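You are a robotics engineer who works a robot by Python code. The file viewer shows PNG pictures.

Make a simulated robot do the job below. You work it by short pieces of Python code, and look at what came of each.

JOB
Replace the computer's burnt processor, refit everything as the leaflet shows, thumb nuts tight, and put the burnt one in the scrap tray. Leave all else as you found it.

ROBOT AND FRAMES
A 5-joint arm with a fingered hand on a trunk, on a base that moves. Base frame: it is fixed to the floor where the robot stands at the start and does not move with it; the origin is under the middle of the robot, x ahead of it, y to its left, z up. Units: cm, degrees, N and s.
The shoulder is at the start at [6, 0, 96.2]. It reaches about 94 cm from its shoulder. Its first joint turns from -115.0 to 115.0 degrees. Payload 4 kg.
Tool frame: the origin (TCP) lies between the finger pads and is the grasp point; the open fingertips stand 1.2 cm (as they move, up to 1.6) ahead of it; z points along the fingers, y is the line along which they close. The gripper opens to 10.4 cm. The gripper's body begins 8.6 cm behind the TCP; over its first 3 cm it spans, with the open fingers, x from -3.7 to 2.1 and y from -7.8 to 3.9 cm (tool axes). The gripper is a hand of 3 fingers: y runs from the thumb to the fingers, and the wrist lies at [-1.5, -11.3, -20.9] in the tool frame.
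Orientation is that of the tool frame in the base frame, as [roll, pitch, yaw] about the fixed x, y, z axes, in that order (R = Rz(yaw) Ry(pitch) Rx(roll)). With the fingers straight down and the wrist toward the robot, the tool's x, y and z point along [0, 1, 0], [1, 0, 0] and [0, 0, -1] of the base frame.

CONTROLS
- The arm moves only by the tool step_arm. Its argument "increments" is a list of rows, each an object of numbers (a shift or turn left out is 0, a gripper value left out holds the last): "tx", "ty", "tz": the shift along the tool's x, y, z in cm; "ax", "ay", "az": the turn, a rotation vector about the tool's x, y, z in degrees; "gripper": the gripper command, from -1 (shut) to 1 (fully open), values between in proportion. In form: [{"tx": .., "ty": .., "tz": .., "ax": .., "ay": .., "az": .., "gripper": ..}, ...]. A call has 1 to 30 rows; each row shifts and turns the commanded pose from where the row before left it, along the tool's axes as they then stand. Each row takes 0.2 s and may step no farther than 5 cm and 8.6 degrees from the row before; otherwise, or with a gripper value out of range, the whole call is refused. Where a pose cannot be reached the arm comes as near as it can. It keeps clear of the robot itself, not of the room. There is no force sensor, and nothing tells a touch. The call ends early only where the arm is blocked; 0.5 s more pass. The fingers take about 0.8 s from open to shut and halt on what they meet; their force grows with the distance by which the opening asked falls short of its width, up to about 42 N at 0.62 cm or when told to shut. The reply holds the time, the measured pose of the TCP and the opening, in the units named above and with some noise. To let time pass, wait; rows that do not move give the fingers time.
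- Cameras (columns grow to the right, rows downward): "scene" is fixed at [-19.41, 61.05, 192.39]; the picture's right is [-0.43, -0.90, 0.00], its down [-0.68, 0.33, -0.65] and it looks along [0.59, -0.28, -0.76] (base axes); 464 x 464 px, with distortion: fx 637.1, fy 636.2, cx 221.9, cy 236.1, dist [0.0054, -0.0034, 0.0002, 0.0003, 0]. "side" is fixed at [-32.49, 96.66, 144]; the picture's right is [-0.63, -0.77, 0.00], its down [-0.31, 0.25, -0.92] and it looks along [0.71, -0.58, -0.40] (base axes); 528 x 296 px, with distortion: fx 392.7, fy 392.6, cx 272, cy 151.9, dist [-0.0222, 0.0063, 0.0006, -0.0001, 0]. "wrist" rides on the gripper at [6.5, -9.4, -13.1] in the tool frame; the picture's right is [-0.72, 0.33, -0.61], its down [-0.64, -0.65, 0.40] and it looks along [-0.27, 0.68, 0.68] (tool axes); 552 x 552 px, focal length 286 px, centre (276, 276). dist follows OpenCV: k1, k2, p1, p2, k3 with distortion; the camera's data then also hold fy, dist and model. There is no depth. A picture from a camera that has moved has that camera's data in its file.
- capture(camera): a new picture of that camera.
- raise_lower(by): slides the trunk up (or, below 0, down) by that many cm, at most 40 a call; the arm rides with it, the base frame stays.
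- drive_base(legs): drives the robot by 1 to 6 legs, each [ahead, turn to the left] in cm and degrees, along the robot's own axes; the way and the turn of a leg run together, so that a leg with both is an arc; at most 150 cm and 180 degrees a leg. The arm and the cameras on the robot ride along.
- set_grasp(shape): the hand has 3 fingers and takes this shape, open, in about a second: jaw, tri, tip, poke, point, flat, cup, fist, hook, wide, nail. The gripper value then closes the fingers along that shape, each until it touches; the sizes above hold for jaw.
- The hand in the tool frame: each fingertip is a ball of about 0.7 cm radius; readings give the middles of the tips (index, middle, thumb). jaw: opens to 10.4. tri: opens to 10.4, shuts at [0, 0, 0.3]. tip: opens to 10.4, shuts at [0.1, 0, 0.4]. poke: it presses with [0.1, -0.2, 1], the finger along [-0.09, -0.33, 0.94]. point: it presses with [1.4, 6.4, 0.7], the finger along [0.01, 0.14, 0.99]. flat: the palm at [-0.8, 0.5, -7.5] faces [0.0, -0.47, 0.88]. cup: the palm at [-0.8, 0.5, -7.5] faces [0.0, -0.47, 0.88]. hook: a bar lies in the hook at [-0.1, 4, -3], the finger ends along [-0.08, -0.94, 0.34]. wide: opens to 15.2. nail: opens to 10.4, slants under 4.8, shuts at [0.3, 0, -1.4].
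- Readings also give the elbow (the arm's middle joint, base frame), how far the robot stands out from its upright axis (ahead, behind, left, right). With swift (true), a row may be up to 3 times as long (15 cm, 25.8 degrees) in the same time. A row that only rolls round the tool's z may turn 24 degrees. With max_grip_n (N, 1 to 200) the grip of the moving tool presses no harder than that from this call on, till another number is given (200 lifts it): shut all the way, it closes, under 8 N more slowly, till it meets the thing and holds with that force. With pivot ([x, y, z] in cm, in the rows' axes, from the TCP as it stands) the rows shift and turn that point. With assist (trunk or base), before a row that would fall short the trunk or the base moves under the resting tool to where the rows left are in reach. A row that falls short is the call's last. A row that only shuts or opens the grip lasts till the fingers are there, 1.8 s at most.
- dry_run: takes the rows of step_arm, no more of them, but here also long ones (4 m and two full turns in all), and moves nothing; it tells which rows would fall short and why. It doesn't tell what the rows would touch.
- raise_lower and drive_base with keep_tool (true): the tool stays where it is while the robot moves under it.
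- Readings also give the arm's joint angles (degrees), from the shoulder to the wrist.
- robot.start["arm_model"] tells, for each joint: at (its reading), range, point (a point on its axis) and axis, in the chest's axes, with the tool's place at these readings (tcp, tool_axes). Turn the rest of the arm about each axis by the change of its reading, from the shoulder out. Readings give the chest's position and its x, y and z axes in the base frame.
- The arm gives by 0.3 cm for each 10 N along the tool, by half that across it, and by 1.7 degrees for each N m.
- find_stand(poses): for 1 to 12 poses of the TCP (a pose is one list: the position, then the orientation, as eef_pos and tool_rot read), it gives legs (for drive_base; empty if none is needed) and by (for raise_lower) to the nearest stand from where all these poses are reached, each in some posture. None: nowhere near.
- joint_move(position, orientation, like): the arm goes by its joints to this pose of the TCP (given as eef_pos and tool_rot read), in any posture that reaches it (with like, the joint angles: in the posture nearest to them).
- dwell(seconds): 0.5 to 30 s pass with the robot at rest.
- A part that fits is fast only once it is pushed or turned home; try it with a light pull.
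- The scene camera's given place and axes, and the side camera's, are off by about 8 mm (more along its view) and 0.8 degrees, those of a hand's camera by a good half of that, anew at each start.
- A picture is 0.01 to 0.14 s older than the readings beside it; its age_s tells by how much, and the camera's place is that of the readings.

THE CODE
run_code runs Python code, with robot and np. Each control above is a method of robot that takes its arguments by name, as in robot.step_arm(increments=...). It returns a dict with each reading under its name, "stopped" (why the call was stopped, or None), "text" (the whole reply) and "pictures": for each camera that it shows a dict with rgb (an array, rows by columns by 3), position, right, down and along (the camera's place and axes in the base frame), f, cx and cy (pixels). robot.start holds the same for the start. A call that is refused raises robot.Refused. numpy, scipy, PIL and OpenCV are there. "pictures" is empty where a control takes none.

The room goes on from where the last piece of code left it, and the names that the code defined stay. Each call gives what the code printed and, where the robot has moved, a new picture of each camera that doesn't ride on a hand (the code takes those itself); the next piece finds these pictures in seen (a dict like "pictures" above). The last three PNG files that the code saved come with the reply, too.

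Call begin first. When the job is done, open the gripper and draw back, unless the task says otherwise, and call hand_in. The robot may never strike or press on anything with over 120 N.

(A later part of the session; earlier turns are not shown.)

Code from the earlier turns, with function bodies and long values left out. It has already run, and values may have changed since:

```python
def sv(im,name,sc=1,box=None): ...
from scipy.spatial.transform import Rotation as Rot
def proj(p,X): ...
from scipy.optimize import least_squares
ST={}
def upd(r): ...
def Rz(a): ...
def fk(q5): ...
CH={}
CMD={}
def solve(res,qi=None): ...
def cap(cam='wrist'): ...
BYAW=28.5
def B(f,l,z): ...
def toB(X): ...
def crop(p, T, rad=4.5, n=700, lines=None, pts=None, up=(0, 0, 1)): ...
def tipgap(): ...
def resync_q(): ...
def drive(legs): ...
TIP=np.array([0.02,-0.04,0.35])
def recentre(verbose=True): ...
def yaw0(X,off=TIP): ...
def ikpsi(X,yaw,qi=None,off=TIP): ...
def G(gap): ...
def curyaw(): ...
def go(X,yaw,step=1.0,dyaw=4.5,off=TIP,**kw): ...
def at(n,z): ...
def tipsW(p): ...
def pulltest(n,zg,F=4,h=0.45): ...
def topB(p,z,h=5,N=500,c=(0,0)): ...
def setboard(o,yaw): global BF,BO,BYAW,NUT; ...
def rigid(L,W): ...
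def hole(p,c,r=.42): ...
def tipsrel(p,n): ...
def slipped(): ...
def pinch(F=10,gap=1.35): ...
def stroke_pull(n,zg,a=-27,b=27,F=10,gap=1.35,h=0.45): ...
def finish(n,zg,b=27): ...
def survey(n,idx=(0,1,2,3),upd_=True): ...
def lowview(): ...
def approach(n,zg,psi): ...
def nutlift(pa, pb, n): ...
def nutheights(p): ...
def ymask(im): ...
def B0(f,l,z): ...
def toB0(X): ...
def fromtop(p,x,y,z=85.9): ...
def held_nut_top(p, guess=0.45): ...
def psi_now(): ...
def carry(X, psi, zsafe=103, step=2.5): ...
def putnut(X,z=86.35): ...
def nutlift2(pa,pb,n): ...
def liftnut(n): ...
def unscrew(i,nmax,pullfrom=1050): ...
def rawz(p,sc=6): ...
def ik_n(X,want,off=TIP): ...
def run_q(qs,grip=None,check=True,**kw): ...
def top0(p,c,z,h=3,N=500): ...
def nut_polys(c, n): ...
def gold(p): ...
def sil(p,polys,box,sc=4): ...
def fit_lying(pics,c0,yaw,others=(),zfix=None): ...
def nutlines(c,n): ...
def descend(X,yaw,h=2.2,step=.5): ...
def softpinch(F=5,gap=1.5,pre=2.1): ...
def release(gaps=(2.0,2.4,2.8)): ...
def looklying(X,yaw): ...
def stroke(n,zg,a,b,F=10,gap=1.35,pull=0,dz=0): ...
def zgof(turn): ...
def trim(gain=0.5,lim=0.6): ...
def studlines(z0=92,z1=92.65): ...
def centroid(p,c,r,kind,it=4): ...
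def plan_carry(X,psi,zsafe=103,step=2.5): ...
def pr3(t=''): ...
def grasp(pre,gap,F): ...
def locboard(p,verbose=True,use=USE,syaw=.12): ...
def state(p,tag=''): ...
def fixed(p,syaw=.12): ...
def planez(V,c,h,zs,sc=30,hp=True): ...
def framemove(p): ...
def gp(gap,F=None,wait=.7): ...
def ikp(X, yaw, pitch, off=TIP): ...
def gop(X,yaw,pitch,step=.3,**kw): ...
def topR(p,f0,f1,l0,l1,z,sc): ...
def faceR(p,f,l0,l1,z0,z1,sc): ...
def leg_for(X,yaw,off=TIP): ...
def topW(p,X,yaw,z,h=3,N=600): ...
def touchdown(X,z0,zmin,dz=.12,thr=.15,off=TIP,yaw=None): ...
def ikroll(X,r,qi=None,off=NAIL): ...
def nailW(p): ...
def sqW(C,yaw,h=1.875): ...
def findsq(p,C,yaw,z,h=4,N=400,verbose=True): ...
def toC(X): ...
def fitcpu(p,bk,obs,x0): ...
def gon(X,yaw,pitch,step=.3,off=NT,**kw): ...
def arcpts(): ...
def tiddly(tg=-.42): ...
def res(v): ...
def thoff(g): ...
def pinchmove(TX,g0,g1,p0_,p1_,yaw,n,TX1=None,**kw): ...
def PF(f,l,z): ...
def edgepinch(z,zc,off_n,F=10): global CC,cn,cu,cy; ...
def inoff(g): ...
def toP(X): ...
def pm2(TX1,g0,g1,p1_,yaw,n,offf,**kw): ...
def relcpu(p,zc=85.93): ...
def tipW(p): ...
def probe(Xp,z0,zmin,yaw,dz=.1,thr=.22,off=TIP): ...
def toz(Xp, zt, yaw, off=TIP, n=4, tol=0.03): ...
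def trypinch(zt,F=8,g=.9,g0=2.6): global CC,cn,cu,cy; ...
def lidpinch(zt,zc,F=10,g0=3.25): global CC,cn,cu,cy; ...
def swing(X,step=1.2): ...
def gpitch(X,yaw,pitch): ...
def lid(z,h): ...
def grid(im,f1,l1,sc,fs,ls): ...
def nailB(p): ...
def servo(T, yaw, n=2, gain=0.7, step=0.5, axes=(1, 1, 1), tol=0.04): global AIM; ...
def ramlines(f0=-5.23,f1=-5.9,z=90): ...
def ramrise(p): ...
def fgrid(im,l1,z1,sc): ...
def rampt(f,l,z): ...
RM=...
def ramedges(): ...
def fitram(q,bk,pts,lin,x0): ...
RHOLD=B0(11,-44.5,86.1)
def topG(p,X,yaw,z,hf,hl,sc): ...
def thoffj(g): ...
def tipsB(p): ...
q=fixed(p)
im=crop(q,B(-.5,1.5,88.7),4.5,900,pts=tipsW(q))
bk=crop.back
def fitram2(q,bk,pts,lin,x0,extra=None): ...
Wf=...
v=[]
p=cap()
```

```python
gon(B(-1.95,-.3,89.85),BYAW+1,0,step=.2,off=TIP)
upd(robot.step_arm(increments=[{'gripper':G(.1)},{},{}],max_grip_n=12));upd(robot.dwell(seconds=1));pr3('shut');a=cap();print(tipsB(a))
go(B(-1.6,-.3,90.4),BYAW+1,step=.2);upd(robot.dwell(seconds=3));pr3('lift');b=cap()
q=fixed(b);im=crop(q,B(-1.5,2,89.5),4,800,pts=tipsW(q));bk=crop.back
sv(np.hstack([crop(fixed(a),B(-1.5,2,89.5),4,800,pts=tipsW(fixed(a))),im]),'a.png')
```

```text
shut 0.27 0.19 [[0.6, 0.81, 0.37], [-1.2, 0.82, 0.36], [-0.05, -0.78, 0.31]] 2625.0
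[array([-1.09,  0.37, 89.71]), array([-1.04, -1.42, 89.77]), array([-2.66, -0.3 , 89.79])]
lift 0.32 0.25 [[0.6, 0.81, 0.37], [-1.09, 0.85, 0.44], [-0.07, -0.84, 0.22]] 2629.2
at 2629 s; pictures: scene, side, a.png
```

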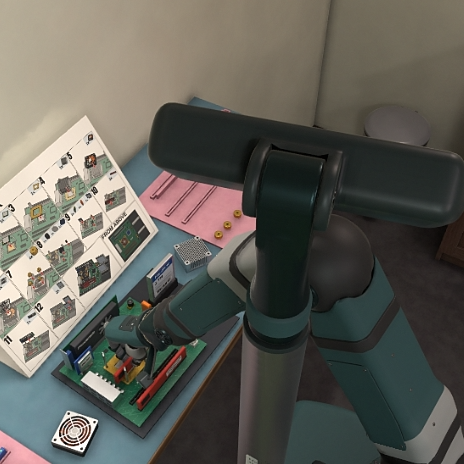

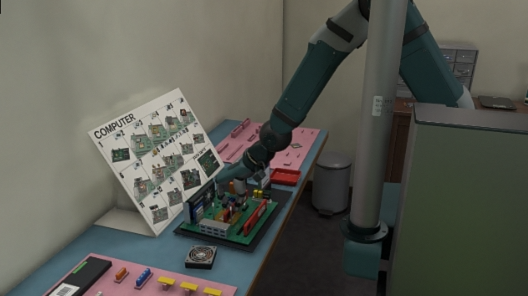

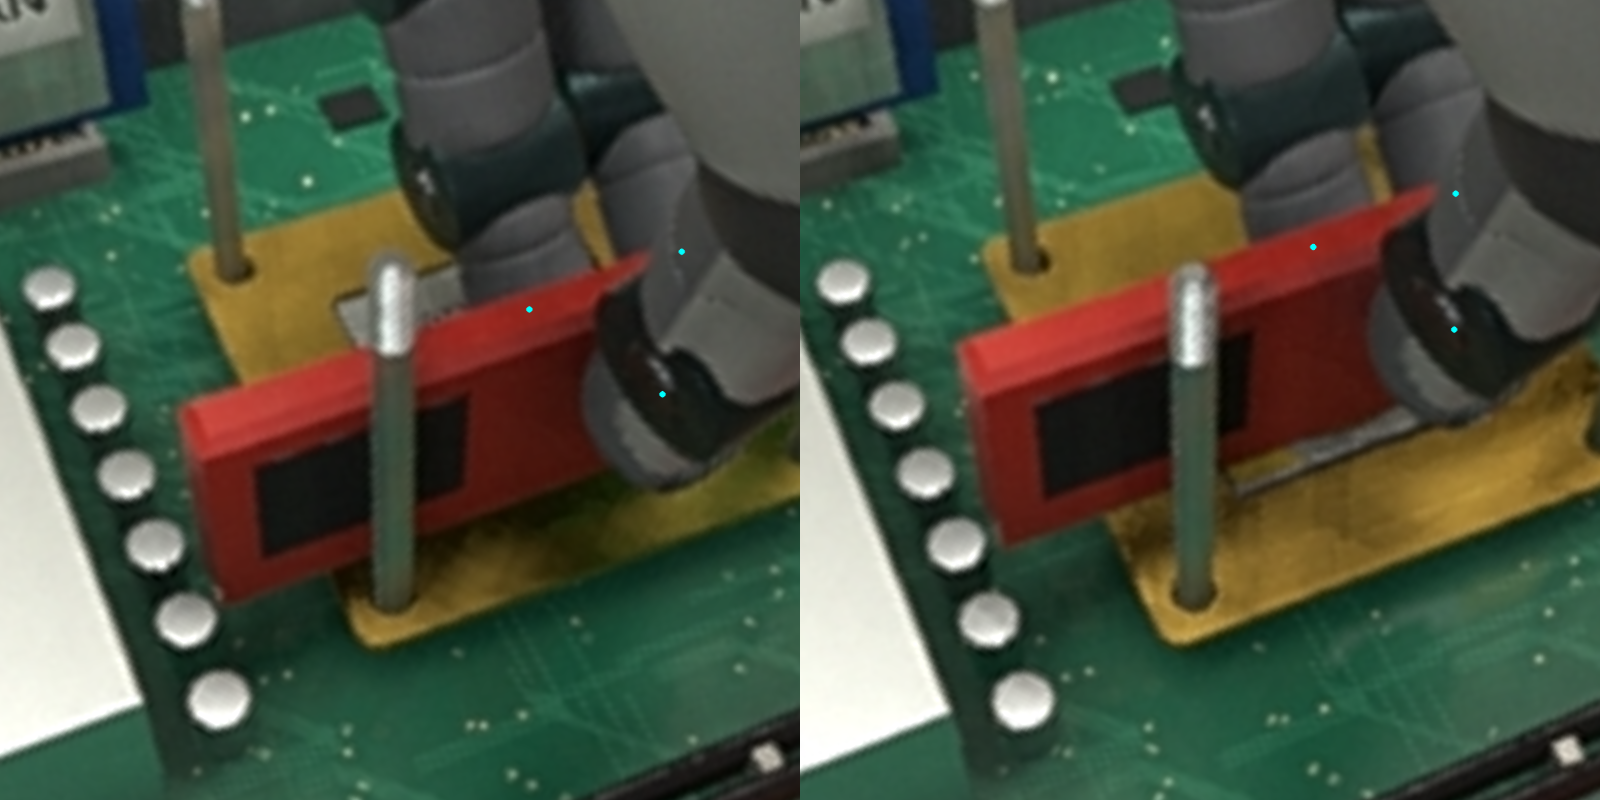

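```python
upd(robot.step_arm(increments=[{'gripper':-1},{},{}],max_grip_n=18));pr3('firm')
go(B(-1,-.3,92.5),BYAW,step=.5);pr3();c=cap();upd(robot.dwell(seconds=5));d=cap();pr3()
def inhand(p,T=(3.2,0,1.5),rad=4,n=800):
    P,R=p['tool'];return crop(p,P+R@np.array(T),rad,n,up=-R[:,2])
i1=inhand(c);i2=inhand(d);bk=crop.back;sv(np.hstack([i1,i2]),'a.png')
```

```text
firm 0.27 0.25 [[0.6, 0.81, 0.37], [-1.09, 0.85, 0.44], [-0.07, -0.84, 0.22]] 2630.0
 0.27 0.25 [[0.6, 0.81, 0.37], [-1.09, 0.85, 0.44], [-0.07, -0.84, 0.22]] 2631.4
 0.27 0.25 [[0.6, 0.81, 0.37], [-1.09, 0.85, 0.44], [-0.07, -0.84, 0.22]] 2636.4
at 2636 s; pictures: scene, side, a.png
```

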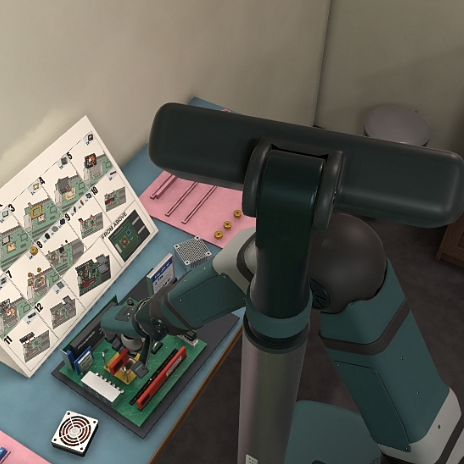

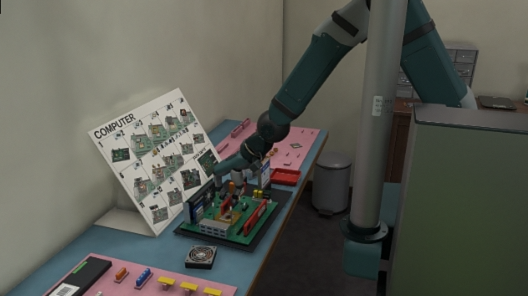

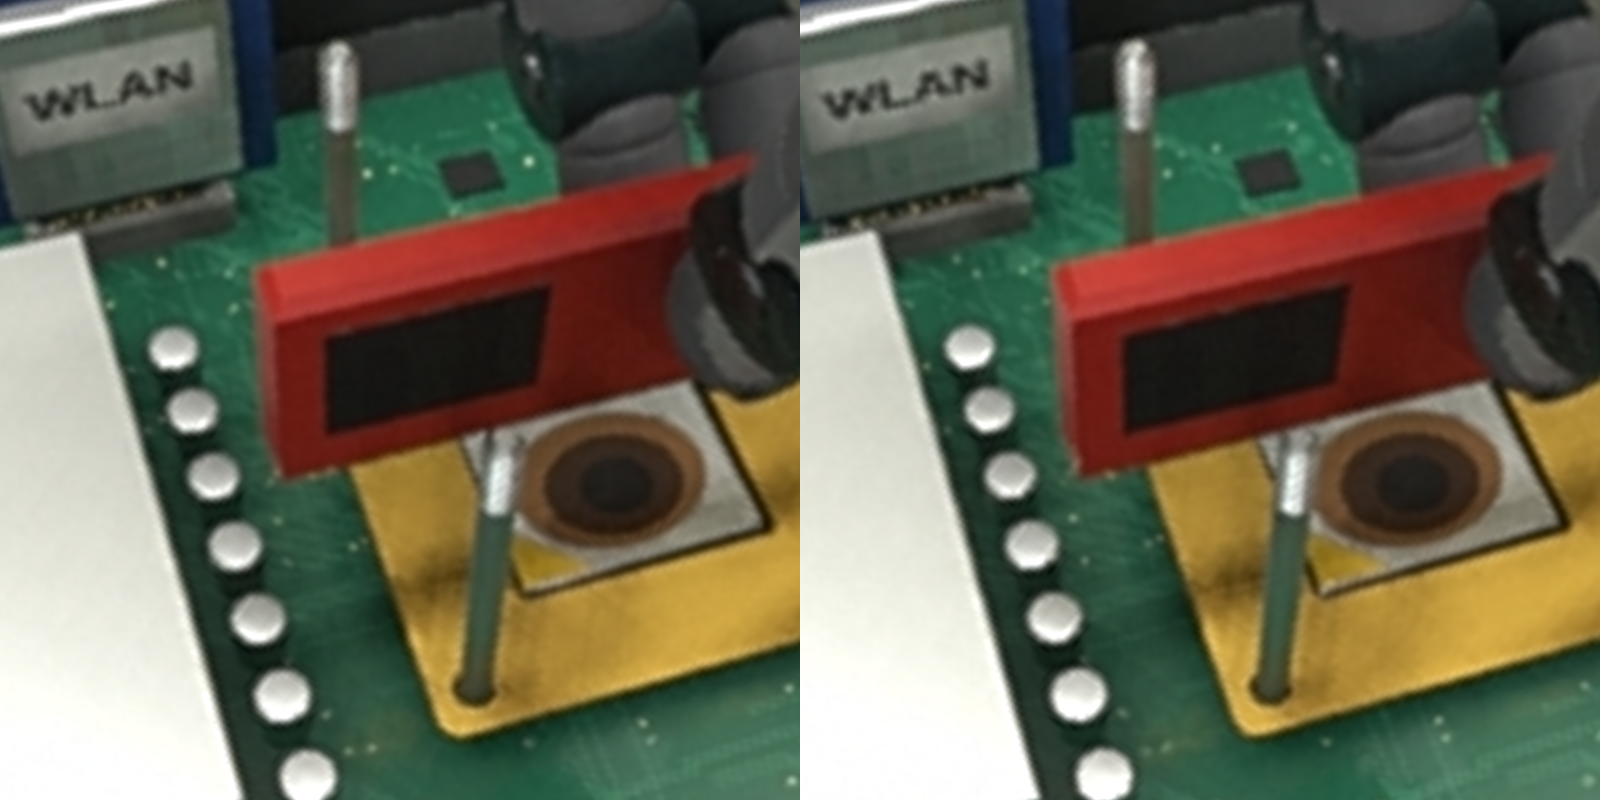

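```python
def fitram3(q,bk,pts,lin):
    uv={k:np.array(bk(*v)[1:]) for k,v in pts.items()};ul=[(e,np.array(bk(*v)[1:])) for e,v in lin];P,R=q['tool'];M=np.array([[0,1,0],[1,0,0],[0,0,-1.]])
    def loc(v): return M@v[:3],M@Rot.from_euler('yxz',v[3:6],degrees=True).as_matrix()
    def W(v,s): t,Q=loc(v);return P+R@(t+Q@s)
    def res(v):
        r=[proj(q,W(v,RM[k]))-u for k,u in uv.items()]
        for e,u in ul:
            a_=proj(q,W(v,RM[e]));b_=proj(q,W(v,RM[e]-[0,6,0]));d=(b_-a_)/np.linalg.norm(b_-a_);r.append([d[0]*(u-a_)[1]-d[1]*(u-a_)[0]])
        t,Q=loc(v);r.append([5*(Q.T@(np.array([0,.02,.35])-t))[0]])
        return np.concatenate(r)
    o=least_squares(res,[0,-2,-2,0,0,0]);print('fit (fwd,left,up; lean,roll,yaw)',o.x,np.round(o.fun,1));return loc(o.x)
RH,RR=fitram3(d,bk,dict(ft=(254,268),nt=(274,323),nb=(284,477),TL=(324,337),TR=(551,284),BR=(535,387),BL=(327,436)),[('ft',(750,153)),('nb',(685,383))])
HREF=d
def redmask(p):
    a=p['rgb'][230:400,150:330].astype(float);return (a[...,0]>1.9*a[...,1])&(a[...,0]>50)
def holdok(tag='',ref=None):
    p=cap();m0=redmask(HREF if ref is None else ref);m=redmask(p);s=(m0&m).sum()/m0.sum();print(tag,'overlap',round(s,3),ST['finger_gap'],tipgap())
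    if s<.85: raise RuntimeError('slipped')
    return p
go(B(-1,-.3,96.5),BYAW,step=.6);holdok();go(B(-1,-.3,100.5),BYAW,step=.7);holdok()
S_CH=(CH['c'].copy(),CH['yaw'])
HG=RHOLD+Rz(33)@[2.62,2.7,0];d_=leg_for(HG+Rz(33)@[0,2,0],33);print(d_)
```

```text
fit (fwd,left,up; lean,roll,yaw) [-0.04 -2.15 -2.17  2.46  1.89 -0.54] [-0.5  0.1 -0.2 -0.1 -0.7  0.2  0.5 -0.3  0.4 -0.3  0.7 -0.   0.2 -0.1 -1.   0.3 -0.2]
 overlap 0.981 0.27 0.25
 overlap 0.983 0.27 0.25
45.35192943853602
at 2640 s; pictures: scene, side
```

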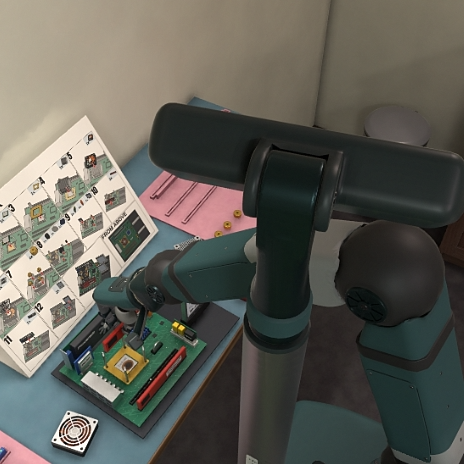

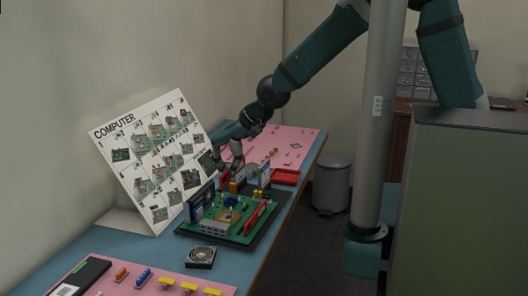

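```python
d_=leg_for(HG+Rz(33)@[0,2.15,0],31.1);drive([[d_,0]]);resync_q();recentre();holdok()
X=at(HG+Rz(33)@[4,1,0],96);go(X,yaw0(X),step=1.0);a,_=trim(.7,1.2);holdok()
X=at(HG+Rz(33)@[4,-5,0],94);go(X,yaw0(X),step=1.0);b=holdok()
X=at(HG+Rz(33)@[-3,-3,0],93);go(X,yaw0(X),step=1.0);c=holdok()
sv(np.vstack([topG(p,HG,33,86.1,1.5,8,95) for p in(a,b,c)]),'a.png');HV=[a,b,c]
```

```text
stopped None chest [ 16.17  -4.91 112.07] -56.03 shoulder B [-48.4  -42.66 112.07] err (array([ 0.11,  0.05, -0.07]), array([-0.07, -0.04, -0.04]))
recentre [ 0.07 -0.    0.05] [-0.01 -0.08  0.03] 0.013
 overlap 0.99 0.27 0.25
 overlap 0.96 0.26 0.09
 overlap 0.896 0.22 0.09
 overlap 0.926 0.22 0.13
at 2650 s; pictures: scene, side, a.png
```

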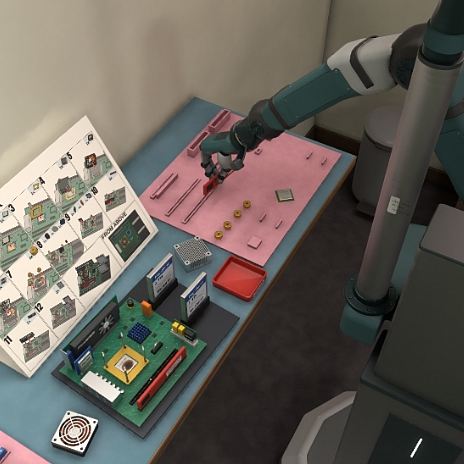

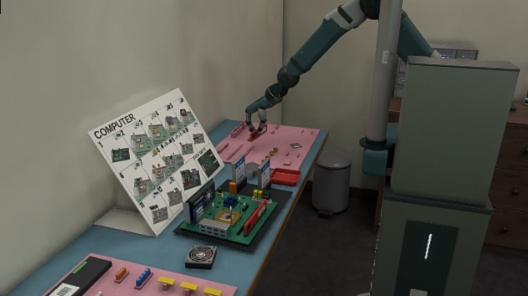

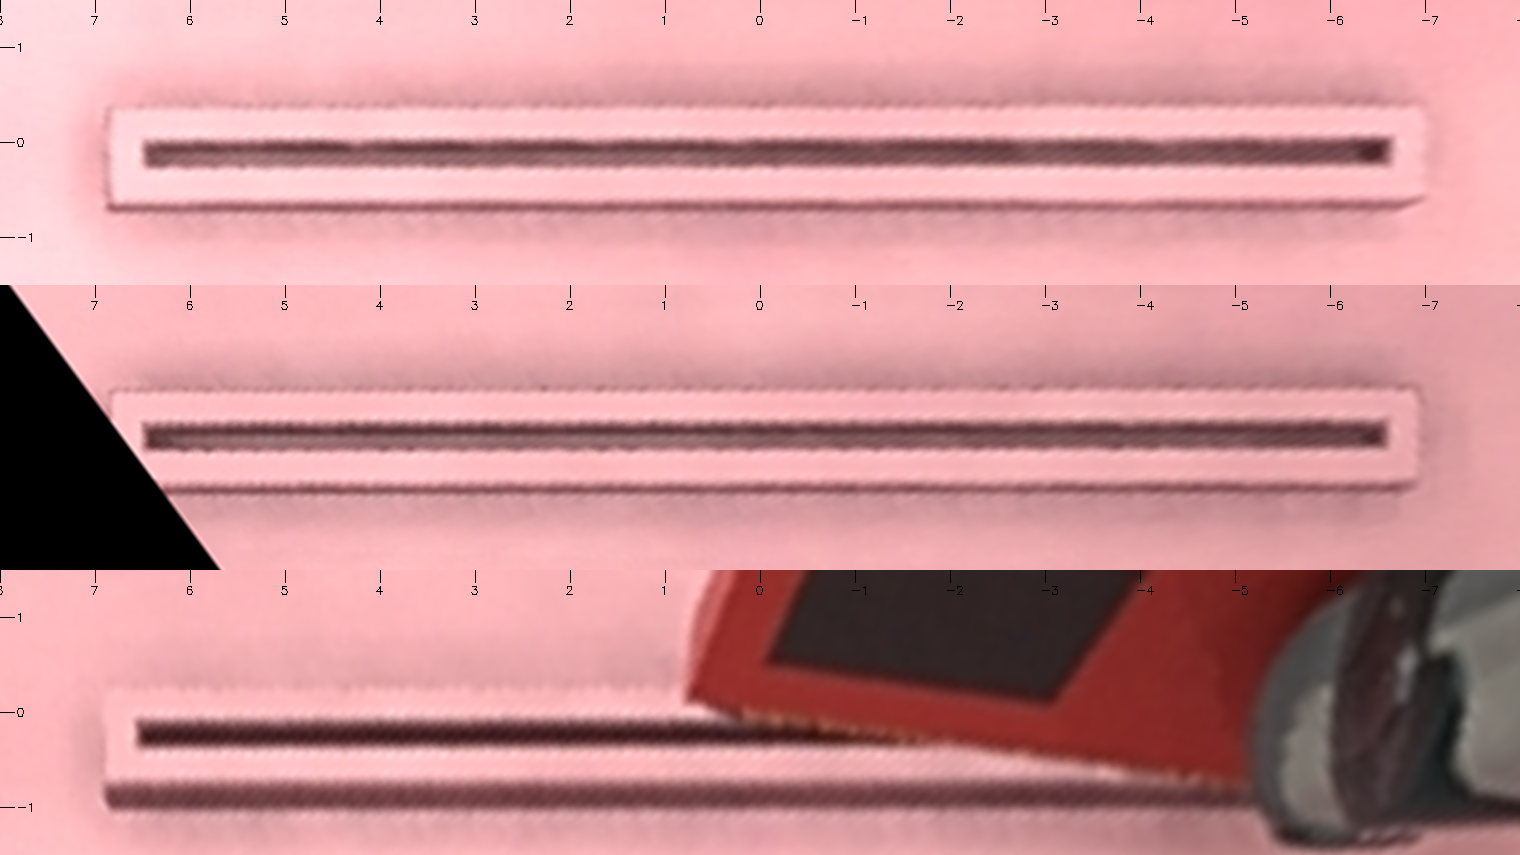

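```python
import inspect
import linecache
p=cap();print(ST['finger_gap'],tipgap(),p['tool'][0],curyaw())
sv(p['rgb'],'w.png') if False else None
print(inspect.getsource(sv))
ks=sorted([k for k in linecache.cache if k.startswith('code')],key=lambda s:int(s[4:]))
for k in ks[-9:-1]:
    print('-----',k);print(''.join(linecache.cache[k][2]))
```

```text
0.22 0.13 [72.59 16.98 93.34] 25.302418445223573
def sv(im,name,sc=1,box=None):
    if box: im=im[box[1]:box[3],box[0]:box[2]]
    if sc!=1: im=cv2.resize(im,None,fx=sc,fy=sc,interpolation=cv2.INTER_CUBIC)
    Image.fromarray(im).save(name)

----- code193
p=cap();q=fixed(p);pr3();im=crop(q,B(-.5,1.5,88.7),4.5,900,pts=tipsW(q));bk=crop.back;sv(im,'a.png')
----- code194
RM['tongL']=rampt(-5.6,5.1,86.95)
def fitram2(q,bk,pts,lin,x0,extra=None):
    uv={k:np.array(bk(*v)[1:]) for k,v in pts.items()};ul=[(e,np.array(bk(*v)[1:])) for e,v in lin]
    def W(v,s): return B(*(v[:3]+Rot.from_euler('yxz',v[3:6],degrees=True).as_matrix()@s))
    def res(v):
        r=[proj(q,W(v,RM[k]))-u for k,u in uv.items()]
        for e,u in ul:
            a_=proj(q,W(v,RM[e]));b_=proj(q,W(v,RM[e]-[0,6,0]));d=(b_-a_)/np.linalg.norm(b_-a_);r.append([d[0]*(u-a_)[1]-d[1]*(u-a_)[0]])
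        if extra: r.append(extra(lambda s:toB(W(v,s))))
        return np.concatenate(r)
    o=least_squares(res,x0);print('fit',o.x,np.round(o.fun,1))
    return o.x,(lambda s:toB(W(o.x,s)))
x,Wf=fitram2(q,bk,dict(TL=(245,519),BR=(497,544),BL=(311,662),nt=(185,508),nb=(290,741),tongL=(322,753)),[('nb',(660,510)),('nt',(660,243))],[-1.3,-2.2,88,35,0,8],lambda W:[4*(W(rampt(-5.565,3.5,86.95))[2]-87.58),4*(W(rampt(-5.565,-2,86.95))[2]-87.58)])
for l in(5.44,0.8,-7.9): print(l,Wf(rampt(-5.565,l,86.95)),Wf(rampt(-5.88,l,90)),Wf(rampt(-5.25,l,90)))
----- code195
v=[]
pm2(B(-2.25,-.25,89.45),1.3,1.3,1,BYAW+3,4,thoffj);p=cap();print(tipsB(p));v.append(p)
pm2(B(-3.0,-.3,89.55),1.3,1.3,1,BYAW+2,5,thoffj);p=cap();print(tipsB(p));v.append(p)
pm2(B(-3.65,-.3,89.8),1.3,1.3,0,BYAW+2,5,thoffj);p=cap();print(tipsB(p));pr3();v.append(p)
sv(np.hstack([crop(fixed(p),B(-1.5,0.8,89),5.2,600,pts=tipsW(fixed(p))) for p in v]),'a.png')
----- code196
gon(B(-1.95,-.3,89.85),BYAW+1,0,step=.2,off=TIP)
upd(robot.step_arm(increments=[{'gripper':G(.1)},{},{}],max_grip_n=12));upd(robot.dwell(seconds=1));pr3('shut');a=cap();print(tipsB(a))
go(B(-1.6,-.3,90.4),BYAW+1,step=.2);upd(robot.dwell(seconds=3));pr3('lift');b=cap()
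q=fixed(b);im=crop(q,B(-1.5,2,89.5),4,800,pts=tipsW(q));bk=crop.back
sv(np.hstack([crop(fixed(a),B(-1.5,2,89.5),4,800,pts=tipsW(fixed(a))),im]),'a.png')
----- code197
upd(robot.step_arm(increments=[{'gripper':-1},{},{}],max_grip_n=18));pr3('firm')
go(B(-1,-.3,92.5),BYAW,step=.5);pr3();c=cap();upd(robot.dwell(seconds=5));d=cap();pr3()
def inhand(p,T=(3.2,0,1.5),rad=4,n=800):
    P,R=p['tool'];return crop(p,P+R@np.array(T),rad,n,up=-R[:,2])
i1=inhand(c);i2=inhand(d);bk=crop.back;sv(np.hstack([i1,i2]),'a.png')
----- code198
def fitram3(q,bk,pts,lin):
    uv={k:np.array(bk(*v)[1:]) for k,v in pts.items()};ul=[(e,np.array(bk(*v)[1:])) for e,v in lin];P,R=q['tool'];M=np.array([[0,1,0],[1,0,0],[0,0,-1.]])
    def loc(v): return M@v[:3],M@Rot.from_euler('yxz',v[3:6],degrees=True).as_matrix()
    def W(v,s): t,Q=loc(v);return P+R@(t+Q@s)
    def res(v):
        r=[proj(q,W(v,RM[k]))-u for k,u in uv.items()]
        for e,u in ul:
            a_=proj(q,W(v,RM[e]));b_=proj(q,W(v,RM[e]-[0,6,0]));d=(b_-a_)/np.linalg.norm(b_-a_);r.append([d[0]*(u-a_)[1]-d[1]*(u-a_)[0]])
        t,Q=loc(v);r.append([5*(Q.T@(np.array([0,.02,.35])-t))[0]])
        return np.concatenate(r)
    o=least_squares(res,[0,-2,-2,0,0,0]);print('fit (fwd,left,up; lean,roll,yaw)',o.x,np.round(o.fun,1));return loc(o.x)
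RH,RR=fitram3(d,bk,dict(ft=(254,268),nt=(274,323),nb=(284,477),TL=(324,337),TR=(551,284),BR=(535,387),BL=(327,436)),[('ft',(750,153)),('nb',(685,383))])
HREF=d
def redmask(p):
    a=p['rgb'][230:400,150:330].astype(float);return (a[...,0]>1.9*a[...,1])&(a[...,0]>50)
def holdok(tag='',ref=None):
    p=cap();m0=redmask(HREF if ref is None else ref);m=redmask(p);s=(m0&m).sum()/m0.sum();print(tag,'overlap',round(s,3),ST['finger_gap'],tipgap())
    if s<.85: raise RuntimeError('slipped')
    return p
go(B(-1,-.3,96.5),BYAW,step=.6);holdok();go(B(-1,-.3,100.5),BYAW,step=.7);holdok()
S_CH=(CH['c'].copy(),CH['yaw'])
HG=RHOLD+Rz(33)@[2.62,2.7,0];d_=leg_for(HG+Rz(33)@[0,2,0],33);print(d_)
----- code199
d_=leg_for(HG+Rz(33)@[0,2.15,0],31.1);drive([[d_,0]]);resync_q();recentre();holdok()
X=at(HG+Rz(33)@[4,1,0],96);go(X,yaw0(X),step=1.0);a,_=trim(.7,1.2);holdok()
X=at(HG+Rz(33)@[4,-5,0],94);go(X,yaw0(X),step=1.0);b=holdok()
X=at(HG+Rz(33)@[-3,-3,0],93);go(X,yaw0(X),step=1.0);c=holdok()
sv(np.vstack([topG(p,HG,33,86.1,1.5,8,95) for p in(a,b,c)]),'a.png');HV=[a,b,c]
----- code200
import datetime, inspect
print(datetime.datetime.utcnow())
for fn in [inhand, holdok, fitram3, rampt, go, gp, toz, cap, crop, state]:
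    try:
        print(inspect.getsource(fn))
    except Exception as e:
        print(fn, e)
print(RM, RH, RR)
at 2650 s; pictures: none, as the robot has not moved
```

```python
i1=inhand(HREF);i2=inhand(p);bk=crop.back;sv(np.hstack([i1,i2]),'a.png');sv(p['rgb'],'w.png',2)
```

```text
at 2650 s; pictures: a.png, w.png
```

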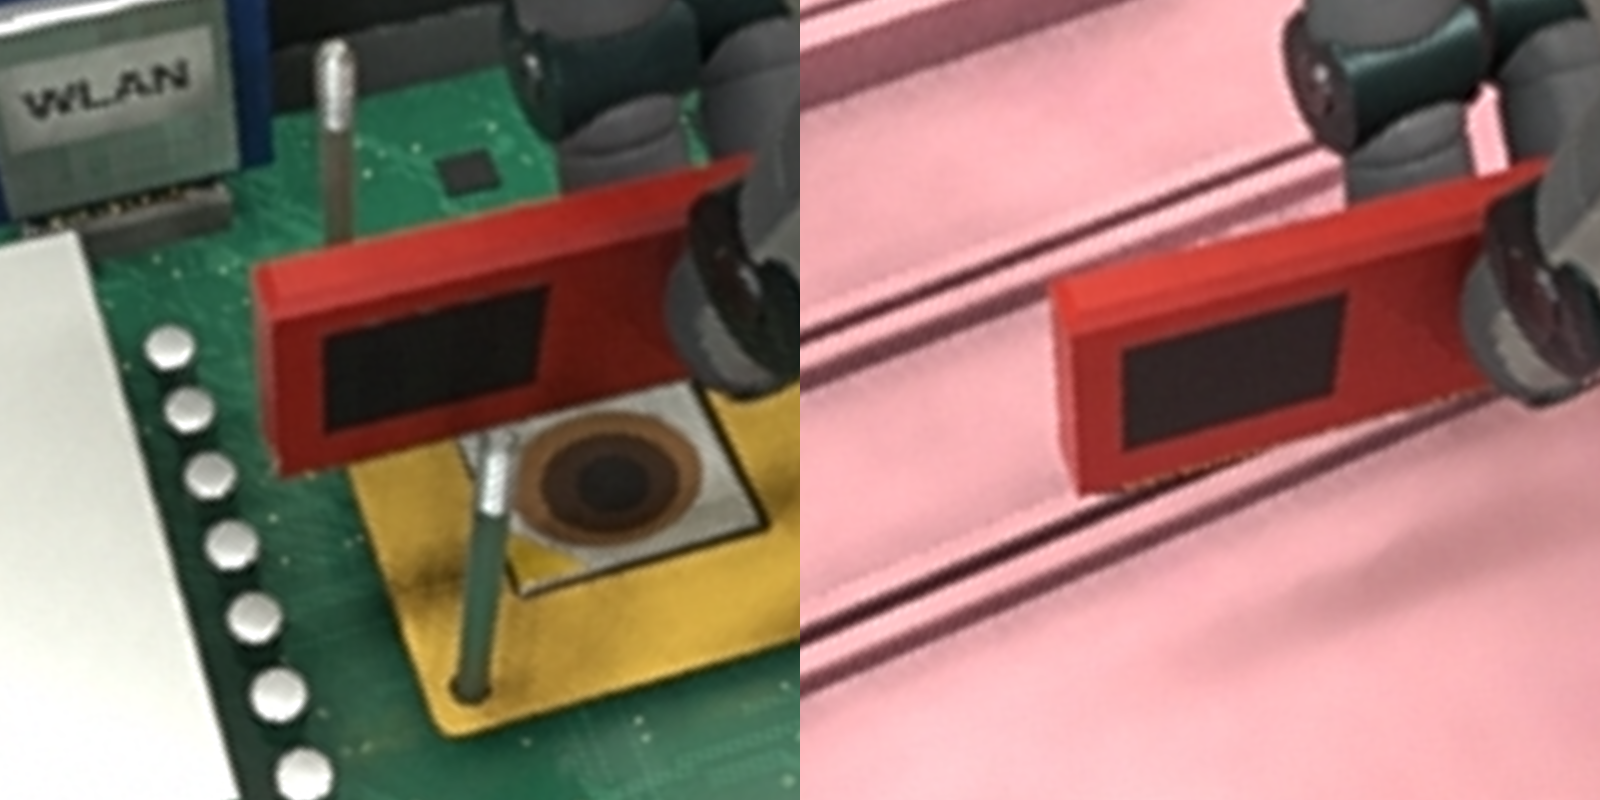

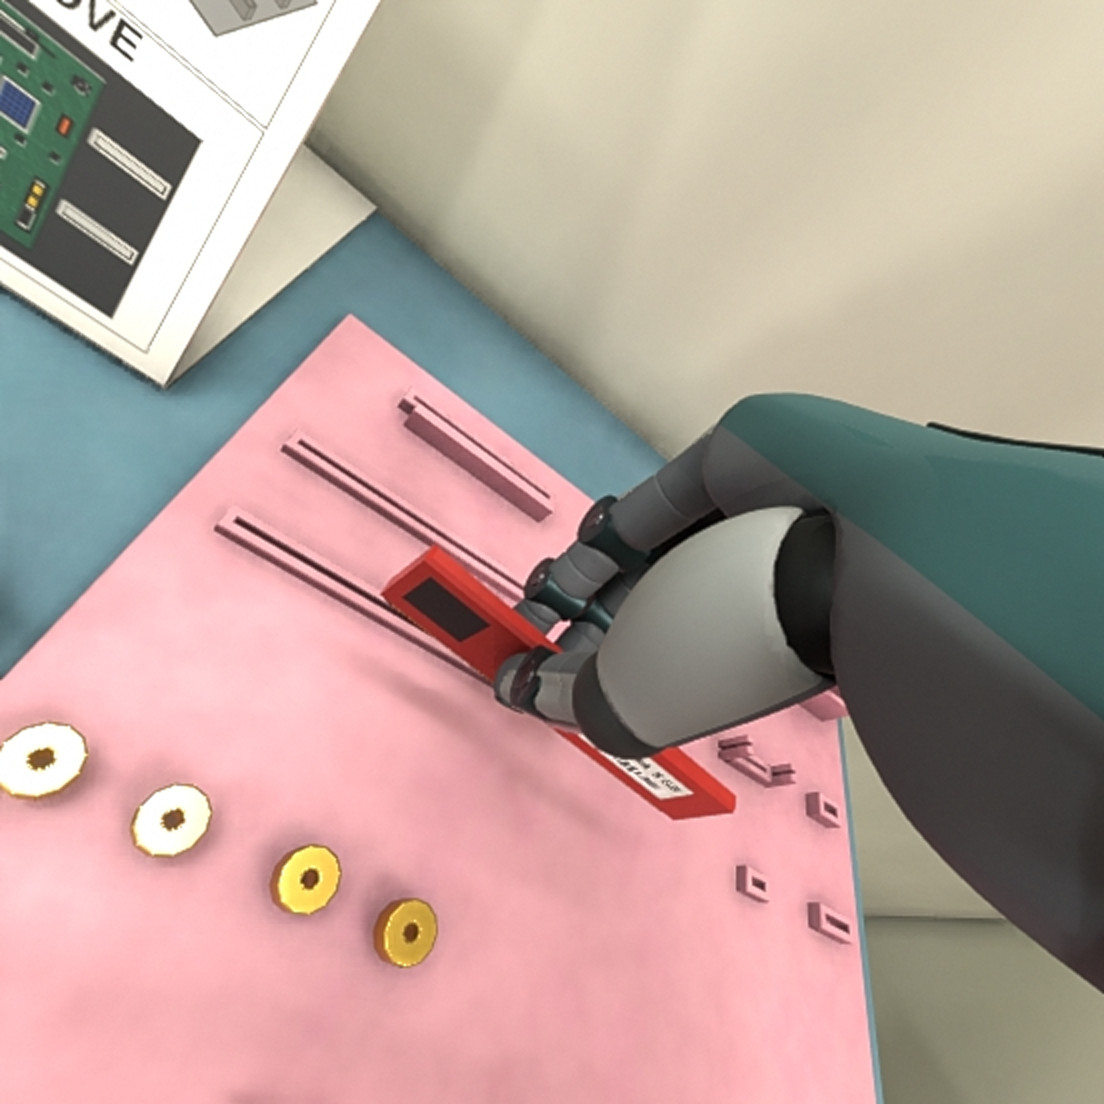

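```python
bkL=bk
i3=inhand(p,T=(-7,0,1.5),rad=2.5,n=800);bkR=crop.back;sv(np.hstack([i2,i3]),'a.png')
```

```text
at 2650 s; pictures: a.png
```

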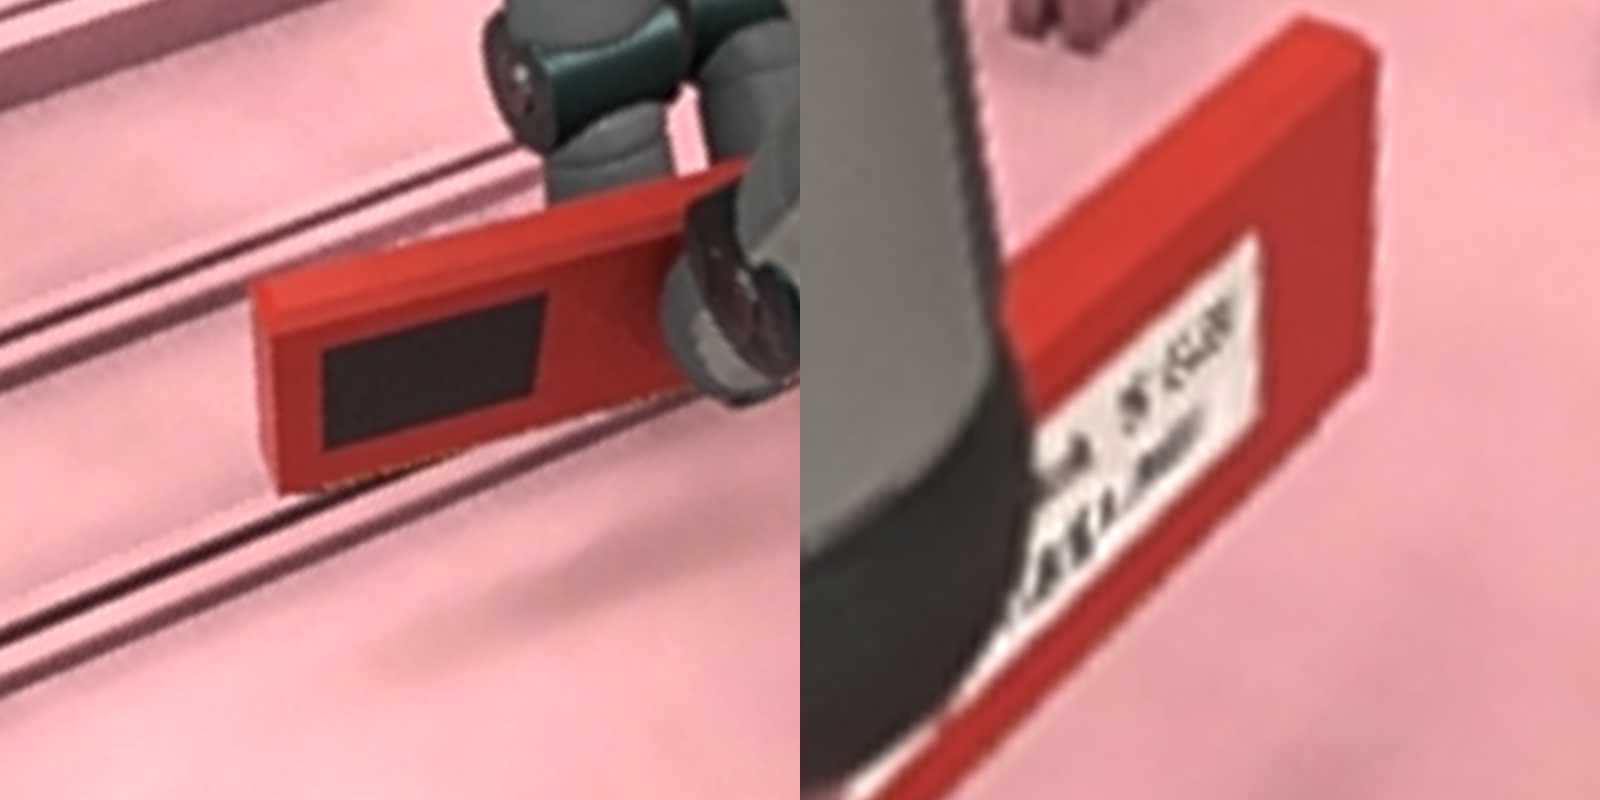

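```python
RM['rnb']=np.array([-.31,-6.67,0]);RM['rnt']=np.array([-.31,-6.67,2.48]);RM['rft']=np.array([.32,-6.69,2.5])
MT=np.array([[0,1,0],[1,0,0],[0,0,-1.]])
def fitram4(q,uv,w=5):
    P,R=q['tool']
    def loc(v): return MT@v[:3],MT@Rot.from_euler('yxz',v[3:6],degrees=True).as_matrix()
    def W(v,s): t,Q=loc(v);return P+R@(t+Q@s)
    def res(v):
        r=[proj(q,W(v,RM[k]))-u for k,u in uv.items()]
        t,Q=loc(v);r.append([w*(Q.T@(np.array([0,.02,.35])-t))[0]])
        return np.concatenate(r)
    o=least_squares(res,[0,-2,-2,0,0,0]);print('fit (fwd,left,up; lean,roll,yaw)',o.x,np.round(o.fun,1));return loc(o.x)
uv={k:np.array(bkL(*v)[1:]) for k,v in dict(ft=(251,283),nt=(272,335),nb=(281,495),TL=(322,351),TR=(549,293),BR=(534,395),BL=(325,451)).items()}
uv.update({k:np.array(bkR(*v)[1:]) for k,v in dict(rnb=(569,374),rnt=(580,52),rft=(503,16)).items()})
RH,RR=fitram4(p,uv);fitram4(p,uv,0.01)
print(ST['fingertips'],[p['tool'][1].T@(t-p['tool'][0]) for t in tipsW(p)])
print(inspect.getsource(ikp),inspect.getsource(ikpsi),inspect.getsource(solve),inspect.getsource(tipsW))
```

```text
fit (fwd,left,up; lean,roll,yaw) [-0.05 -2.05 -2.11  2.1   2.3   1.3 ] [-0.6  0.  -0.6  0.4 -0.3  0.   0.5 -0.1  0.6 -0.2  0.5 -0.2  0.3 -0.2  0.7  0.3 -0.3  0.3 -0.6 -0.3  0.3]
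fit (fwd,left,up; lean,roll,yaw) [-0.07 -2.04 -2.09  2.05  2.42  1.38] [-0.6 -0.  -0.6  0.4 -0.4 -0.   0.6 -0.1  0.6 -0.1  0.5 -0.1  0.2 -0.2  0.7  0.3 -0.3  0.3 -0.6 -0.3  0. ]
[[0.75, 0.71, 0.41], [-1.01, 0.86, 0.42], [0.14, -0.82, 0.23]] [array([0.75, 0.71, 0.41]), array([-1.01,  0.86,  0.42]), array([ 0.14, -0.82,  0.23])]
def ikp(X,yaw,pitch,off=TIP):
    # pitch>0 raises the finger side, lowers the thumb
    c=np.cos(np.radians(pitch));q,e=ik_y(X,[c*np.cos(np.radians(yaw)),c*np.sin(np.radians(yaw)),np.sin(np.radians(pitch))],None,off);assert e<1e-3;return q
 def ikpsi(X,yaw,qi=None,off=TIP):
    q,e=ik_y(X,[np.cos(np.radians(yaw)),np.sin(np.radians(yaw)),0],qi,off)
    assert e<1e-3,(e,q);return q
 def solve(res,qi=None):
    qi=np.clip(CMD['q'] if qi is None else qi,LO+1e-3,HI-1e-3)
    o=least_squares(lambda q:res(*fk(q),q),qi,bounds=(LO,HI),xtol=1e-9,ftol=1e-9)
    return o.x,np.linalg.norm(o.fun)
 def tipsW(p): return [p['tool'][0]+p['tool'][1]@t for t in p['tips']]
at 2650 s; pictures: none, as the robot has not moved
```

```python
def ramang(Q):
    # Q columns: RAM's fwd, left, up in the world -> lean, roll, yaw
    return np.degrees([np.arcsin(-Q[2,0]),np.arcsin(Q[2,1]),np.arctan2(-Q[0,1],Q[1,1])])
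def ikram(Xc,yaw,lean=0,s=np.zeros(3),qi=None):
    def res(P,R,q):
        a=ramang(R@RR);return np.r_[P+R@(RH+RR@s)-Xc,.3*(a[0]-lean),.3*(a[2]-yaw)]
    q,e=solve(res,qi);assert e<1e-3,e;return q
def ramnow(P=None,R=None,s=np.zeros(3)):
    if P is None: P,R=CMD['p'],CMD['R']
    return P+R@(RH+RR@s),ramang(R@RR)
def goram(Xc,yaw,lean=0,step=.4,s=np.zeros(3),**kw):
    X0,a=ramnow(s=s);n=max(1,int(np.ceil(max(np.linalg.norm(Xc-X0)/step,abs(yaw-a[2])/2,abs(lean-a[0])/2))));qs=[];qi=CMD['q']
    for k in range(1,n+1):
        t=k/n;qi=ikram(X0+(Xc-X0)*t,a[2]+(yaw-a[2])*t,a[0]+(lean-a[0])*t,s,qi);qs.append(qi)
    run_q(qs,**kw)
GC=at(HG+Rz(33)@[-0.09,-0.06,0],86.28);GY=33.1
def GF(f,l,z): return at(GC,z)+Rz(GY)@[f,l,0]
def toG(X): v=Rz(GY).T@(X-GC);v[2]=X[2];return v
q=ikram(GF(0,0,86.8),GY);P,R=fk(q);print(ramang(R@RR),P,np.degrees(np.arctan2(R[1,1],R[0,1])))
print(ramnow(),toG(ramnow()[0]))
goram(GF(0,0,88.2),GY,step=.6);upd(robot.dwell(seconds=.5));p=holdok(ref=p);HREF=p
print(ramnow(*p['tool']),toG(ramnow(*p['tool'])[0]))
def ramL(p):
    P,R=p['tool'];W=lambda s:P+R@(RH+RR@np.array(s))
    return [[W([-.31,6.67,2.48]),W([-.31,6.67,0]),W([-.31,-6.67,0]),W([-.31,-6.67,2.48])],[W([-.075,6.35,0]),W([-.075,6.35,-.5]),W([-.075,-6.35,-.5]),W([-.075,-6.35,0])]]
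def grooveL(z=86.28): return [[GF(.135,6.55,z),GF(-.135,6.55,z),GF(-.135,-6.55,z),GF(.135,-6.55,z),GF(.135,6.55,z)]]
def gview(p,L=True):
    ln=ramL(p)+grooveL() if L else None
    return np.hstack([crop(p,GF(0,5.3,87),2.2,700,lines=ln),crop(p,GF(0,-5.3,87),2.6,700,lines=ln)])
sv(np.vstack([gview(p),gview(p,False)]),'a.png')
```

```text
[ 0.    1.17 33.1 ] [72.49 22.75 88.87] 31.75376361020661
(array([73.64, 15.07, 91.24]), array([ 2.1 ,  2.3 , 26.61])) [-3.21 -4.98 91.24]
 overlap 0.872 0.22 0.05
(array([73.49, 21.08, 88.12]), array([ 0.17,  1.47, 32.83])) [-0.05  0.14 88.12]
Traceback (most recent call last):
  File "code205", line 30, in <module>
    sv(np.vstack([gview(p),gview(p,False)]),'a.png')
                  ~~~~~^^^
  File "code205", line 29, in gview
    return np.hstack([crop(p,GF(0,5.3,87),2.2,700,lines=ln),crop(p,GF(0,-5.3,87),2.6,700,lines=ln)])
           ~~~~~~~~~^^^^^^^^^^^^^^^^^^^^^^^^^^^^^^^^^^^^^^^^^^^^^^^^^^^^^^^^^^^^^^^^^^^^^^^^^^^^^^^^
ValueError: all the input array dimensions except for the concatenation axis must match exactly, but along dimension 0, the array at index 0 has size 699 and the array at index 1 has size 700
at 2653 s; pictures: scene, side
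```

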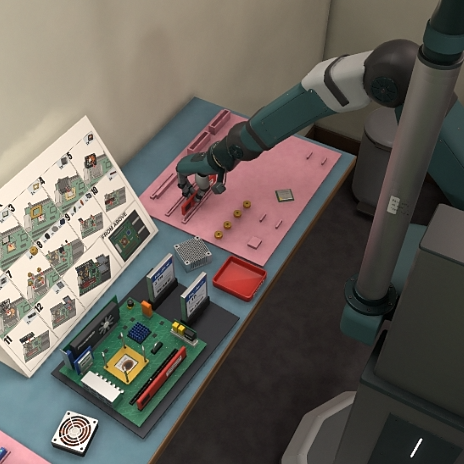

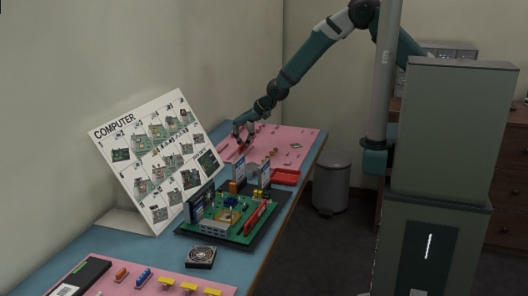

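```python
def hs(*ims):
    h=min(i.shape[0] for i in ims);return np.hstack([i[:h] for i in ims])
def vs(*ims):
    w=min(i.shape[1] for i in ims);return np.vstack([i[:,:w] for i in ims])
def gview(p,L=True):
    ln=ramL(p)+grooveL() if L else None
    a=crop(p,GF(0,5.3,87.8),2.5,700,lines=ln);gview.L=crop.back;b=crop(p,GF(0,-5.3,87.8),2.5,700,lines=ln);gview.R=crop.back
    return hs(a,b)
sv(vs(gview(p),gview(p,False)),'a.png');print(p['tips'])
```

```text
[[ 0.75  0.71  0.41]
 [-1.01  0.86  0.42]
 [ 0.1  -0.74  0.27]]
at 2653 s; pictures: a.png
```

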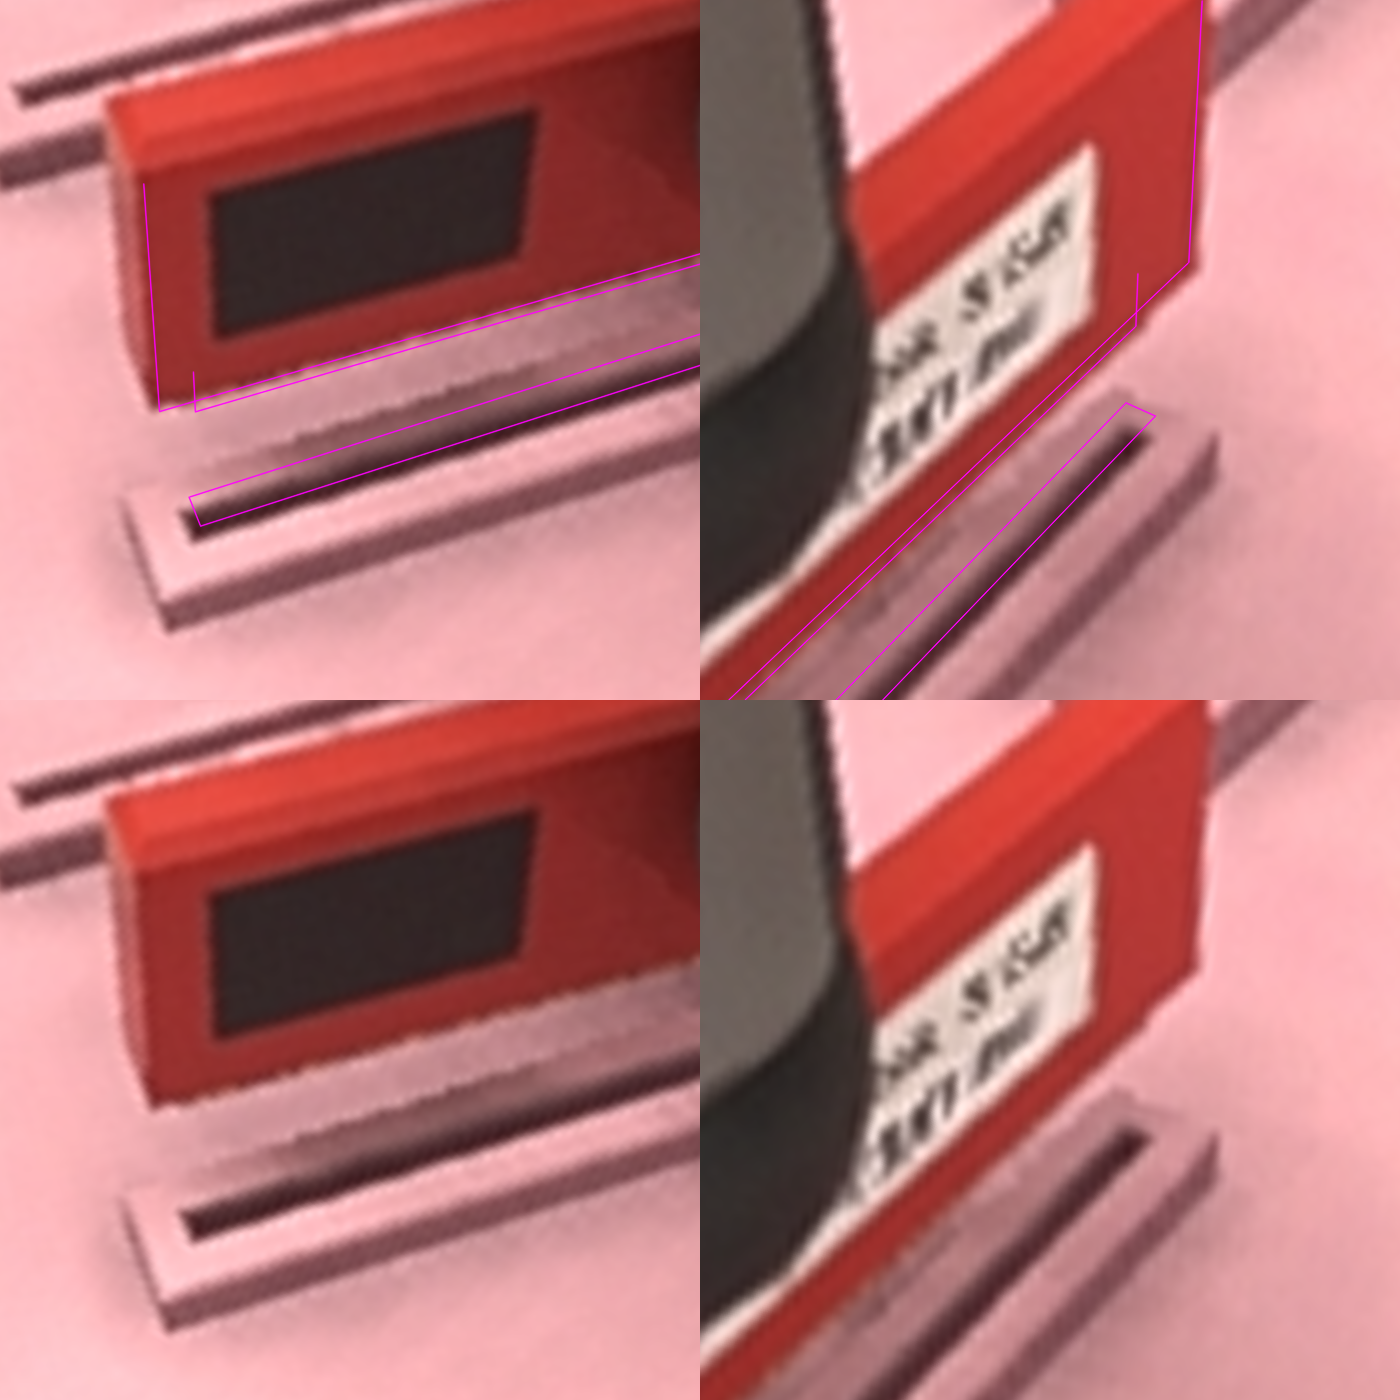

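```python
PS=HV+[p]
sv(vs(hs(*[topG(q,GF(0,6.3,0),GY,86.05,1.2,1.2,160) for q in PS]),hs(*[topG(q,GF(0,-6.3,0),GY,86.05,1.2,1.2,160) for q in PS])),'a.png')
for q in PS: print(toG(q['position']))
```

```text
[ -4.81   7.8  109.46]
[ -4.15   2.68 107.31]
[-11.43   4.62 106.4 ]
[ -9.57   8.9  102.84]
at 2653 s; pictures: a.png
```

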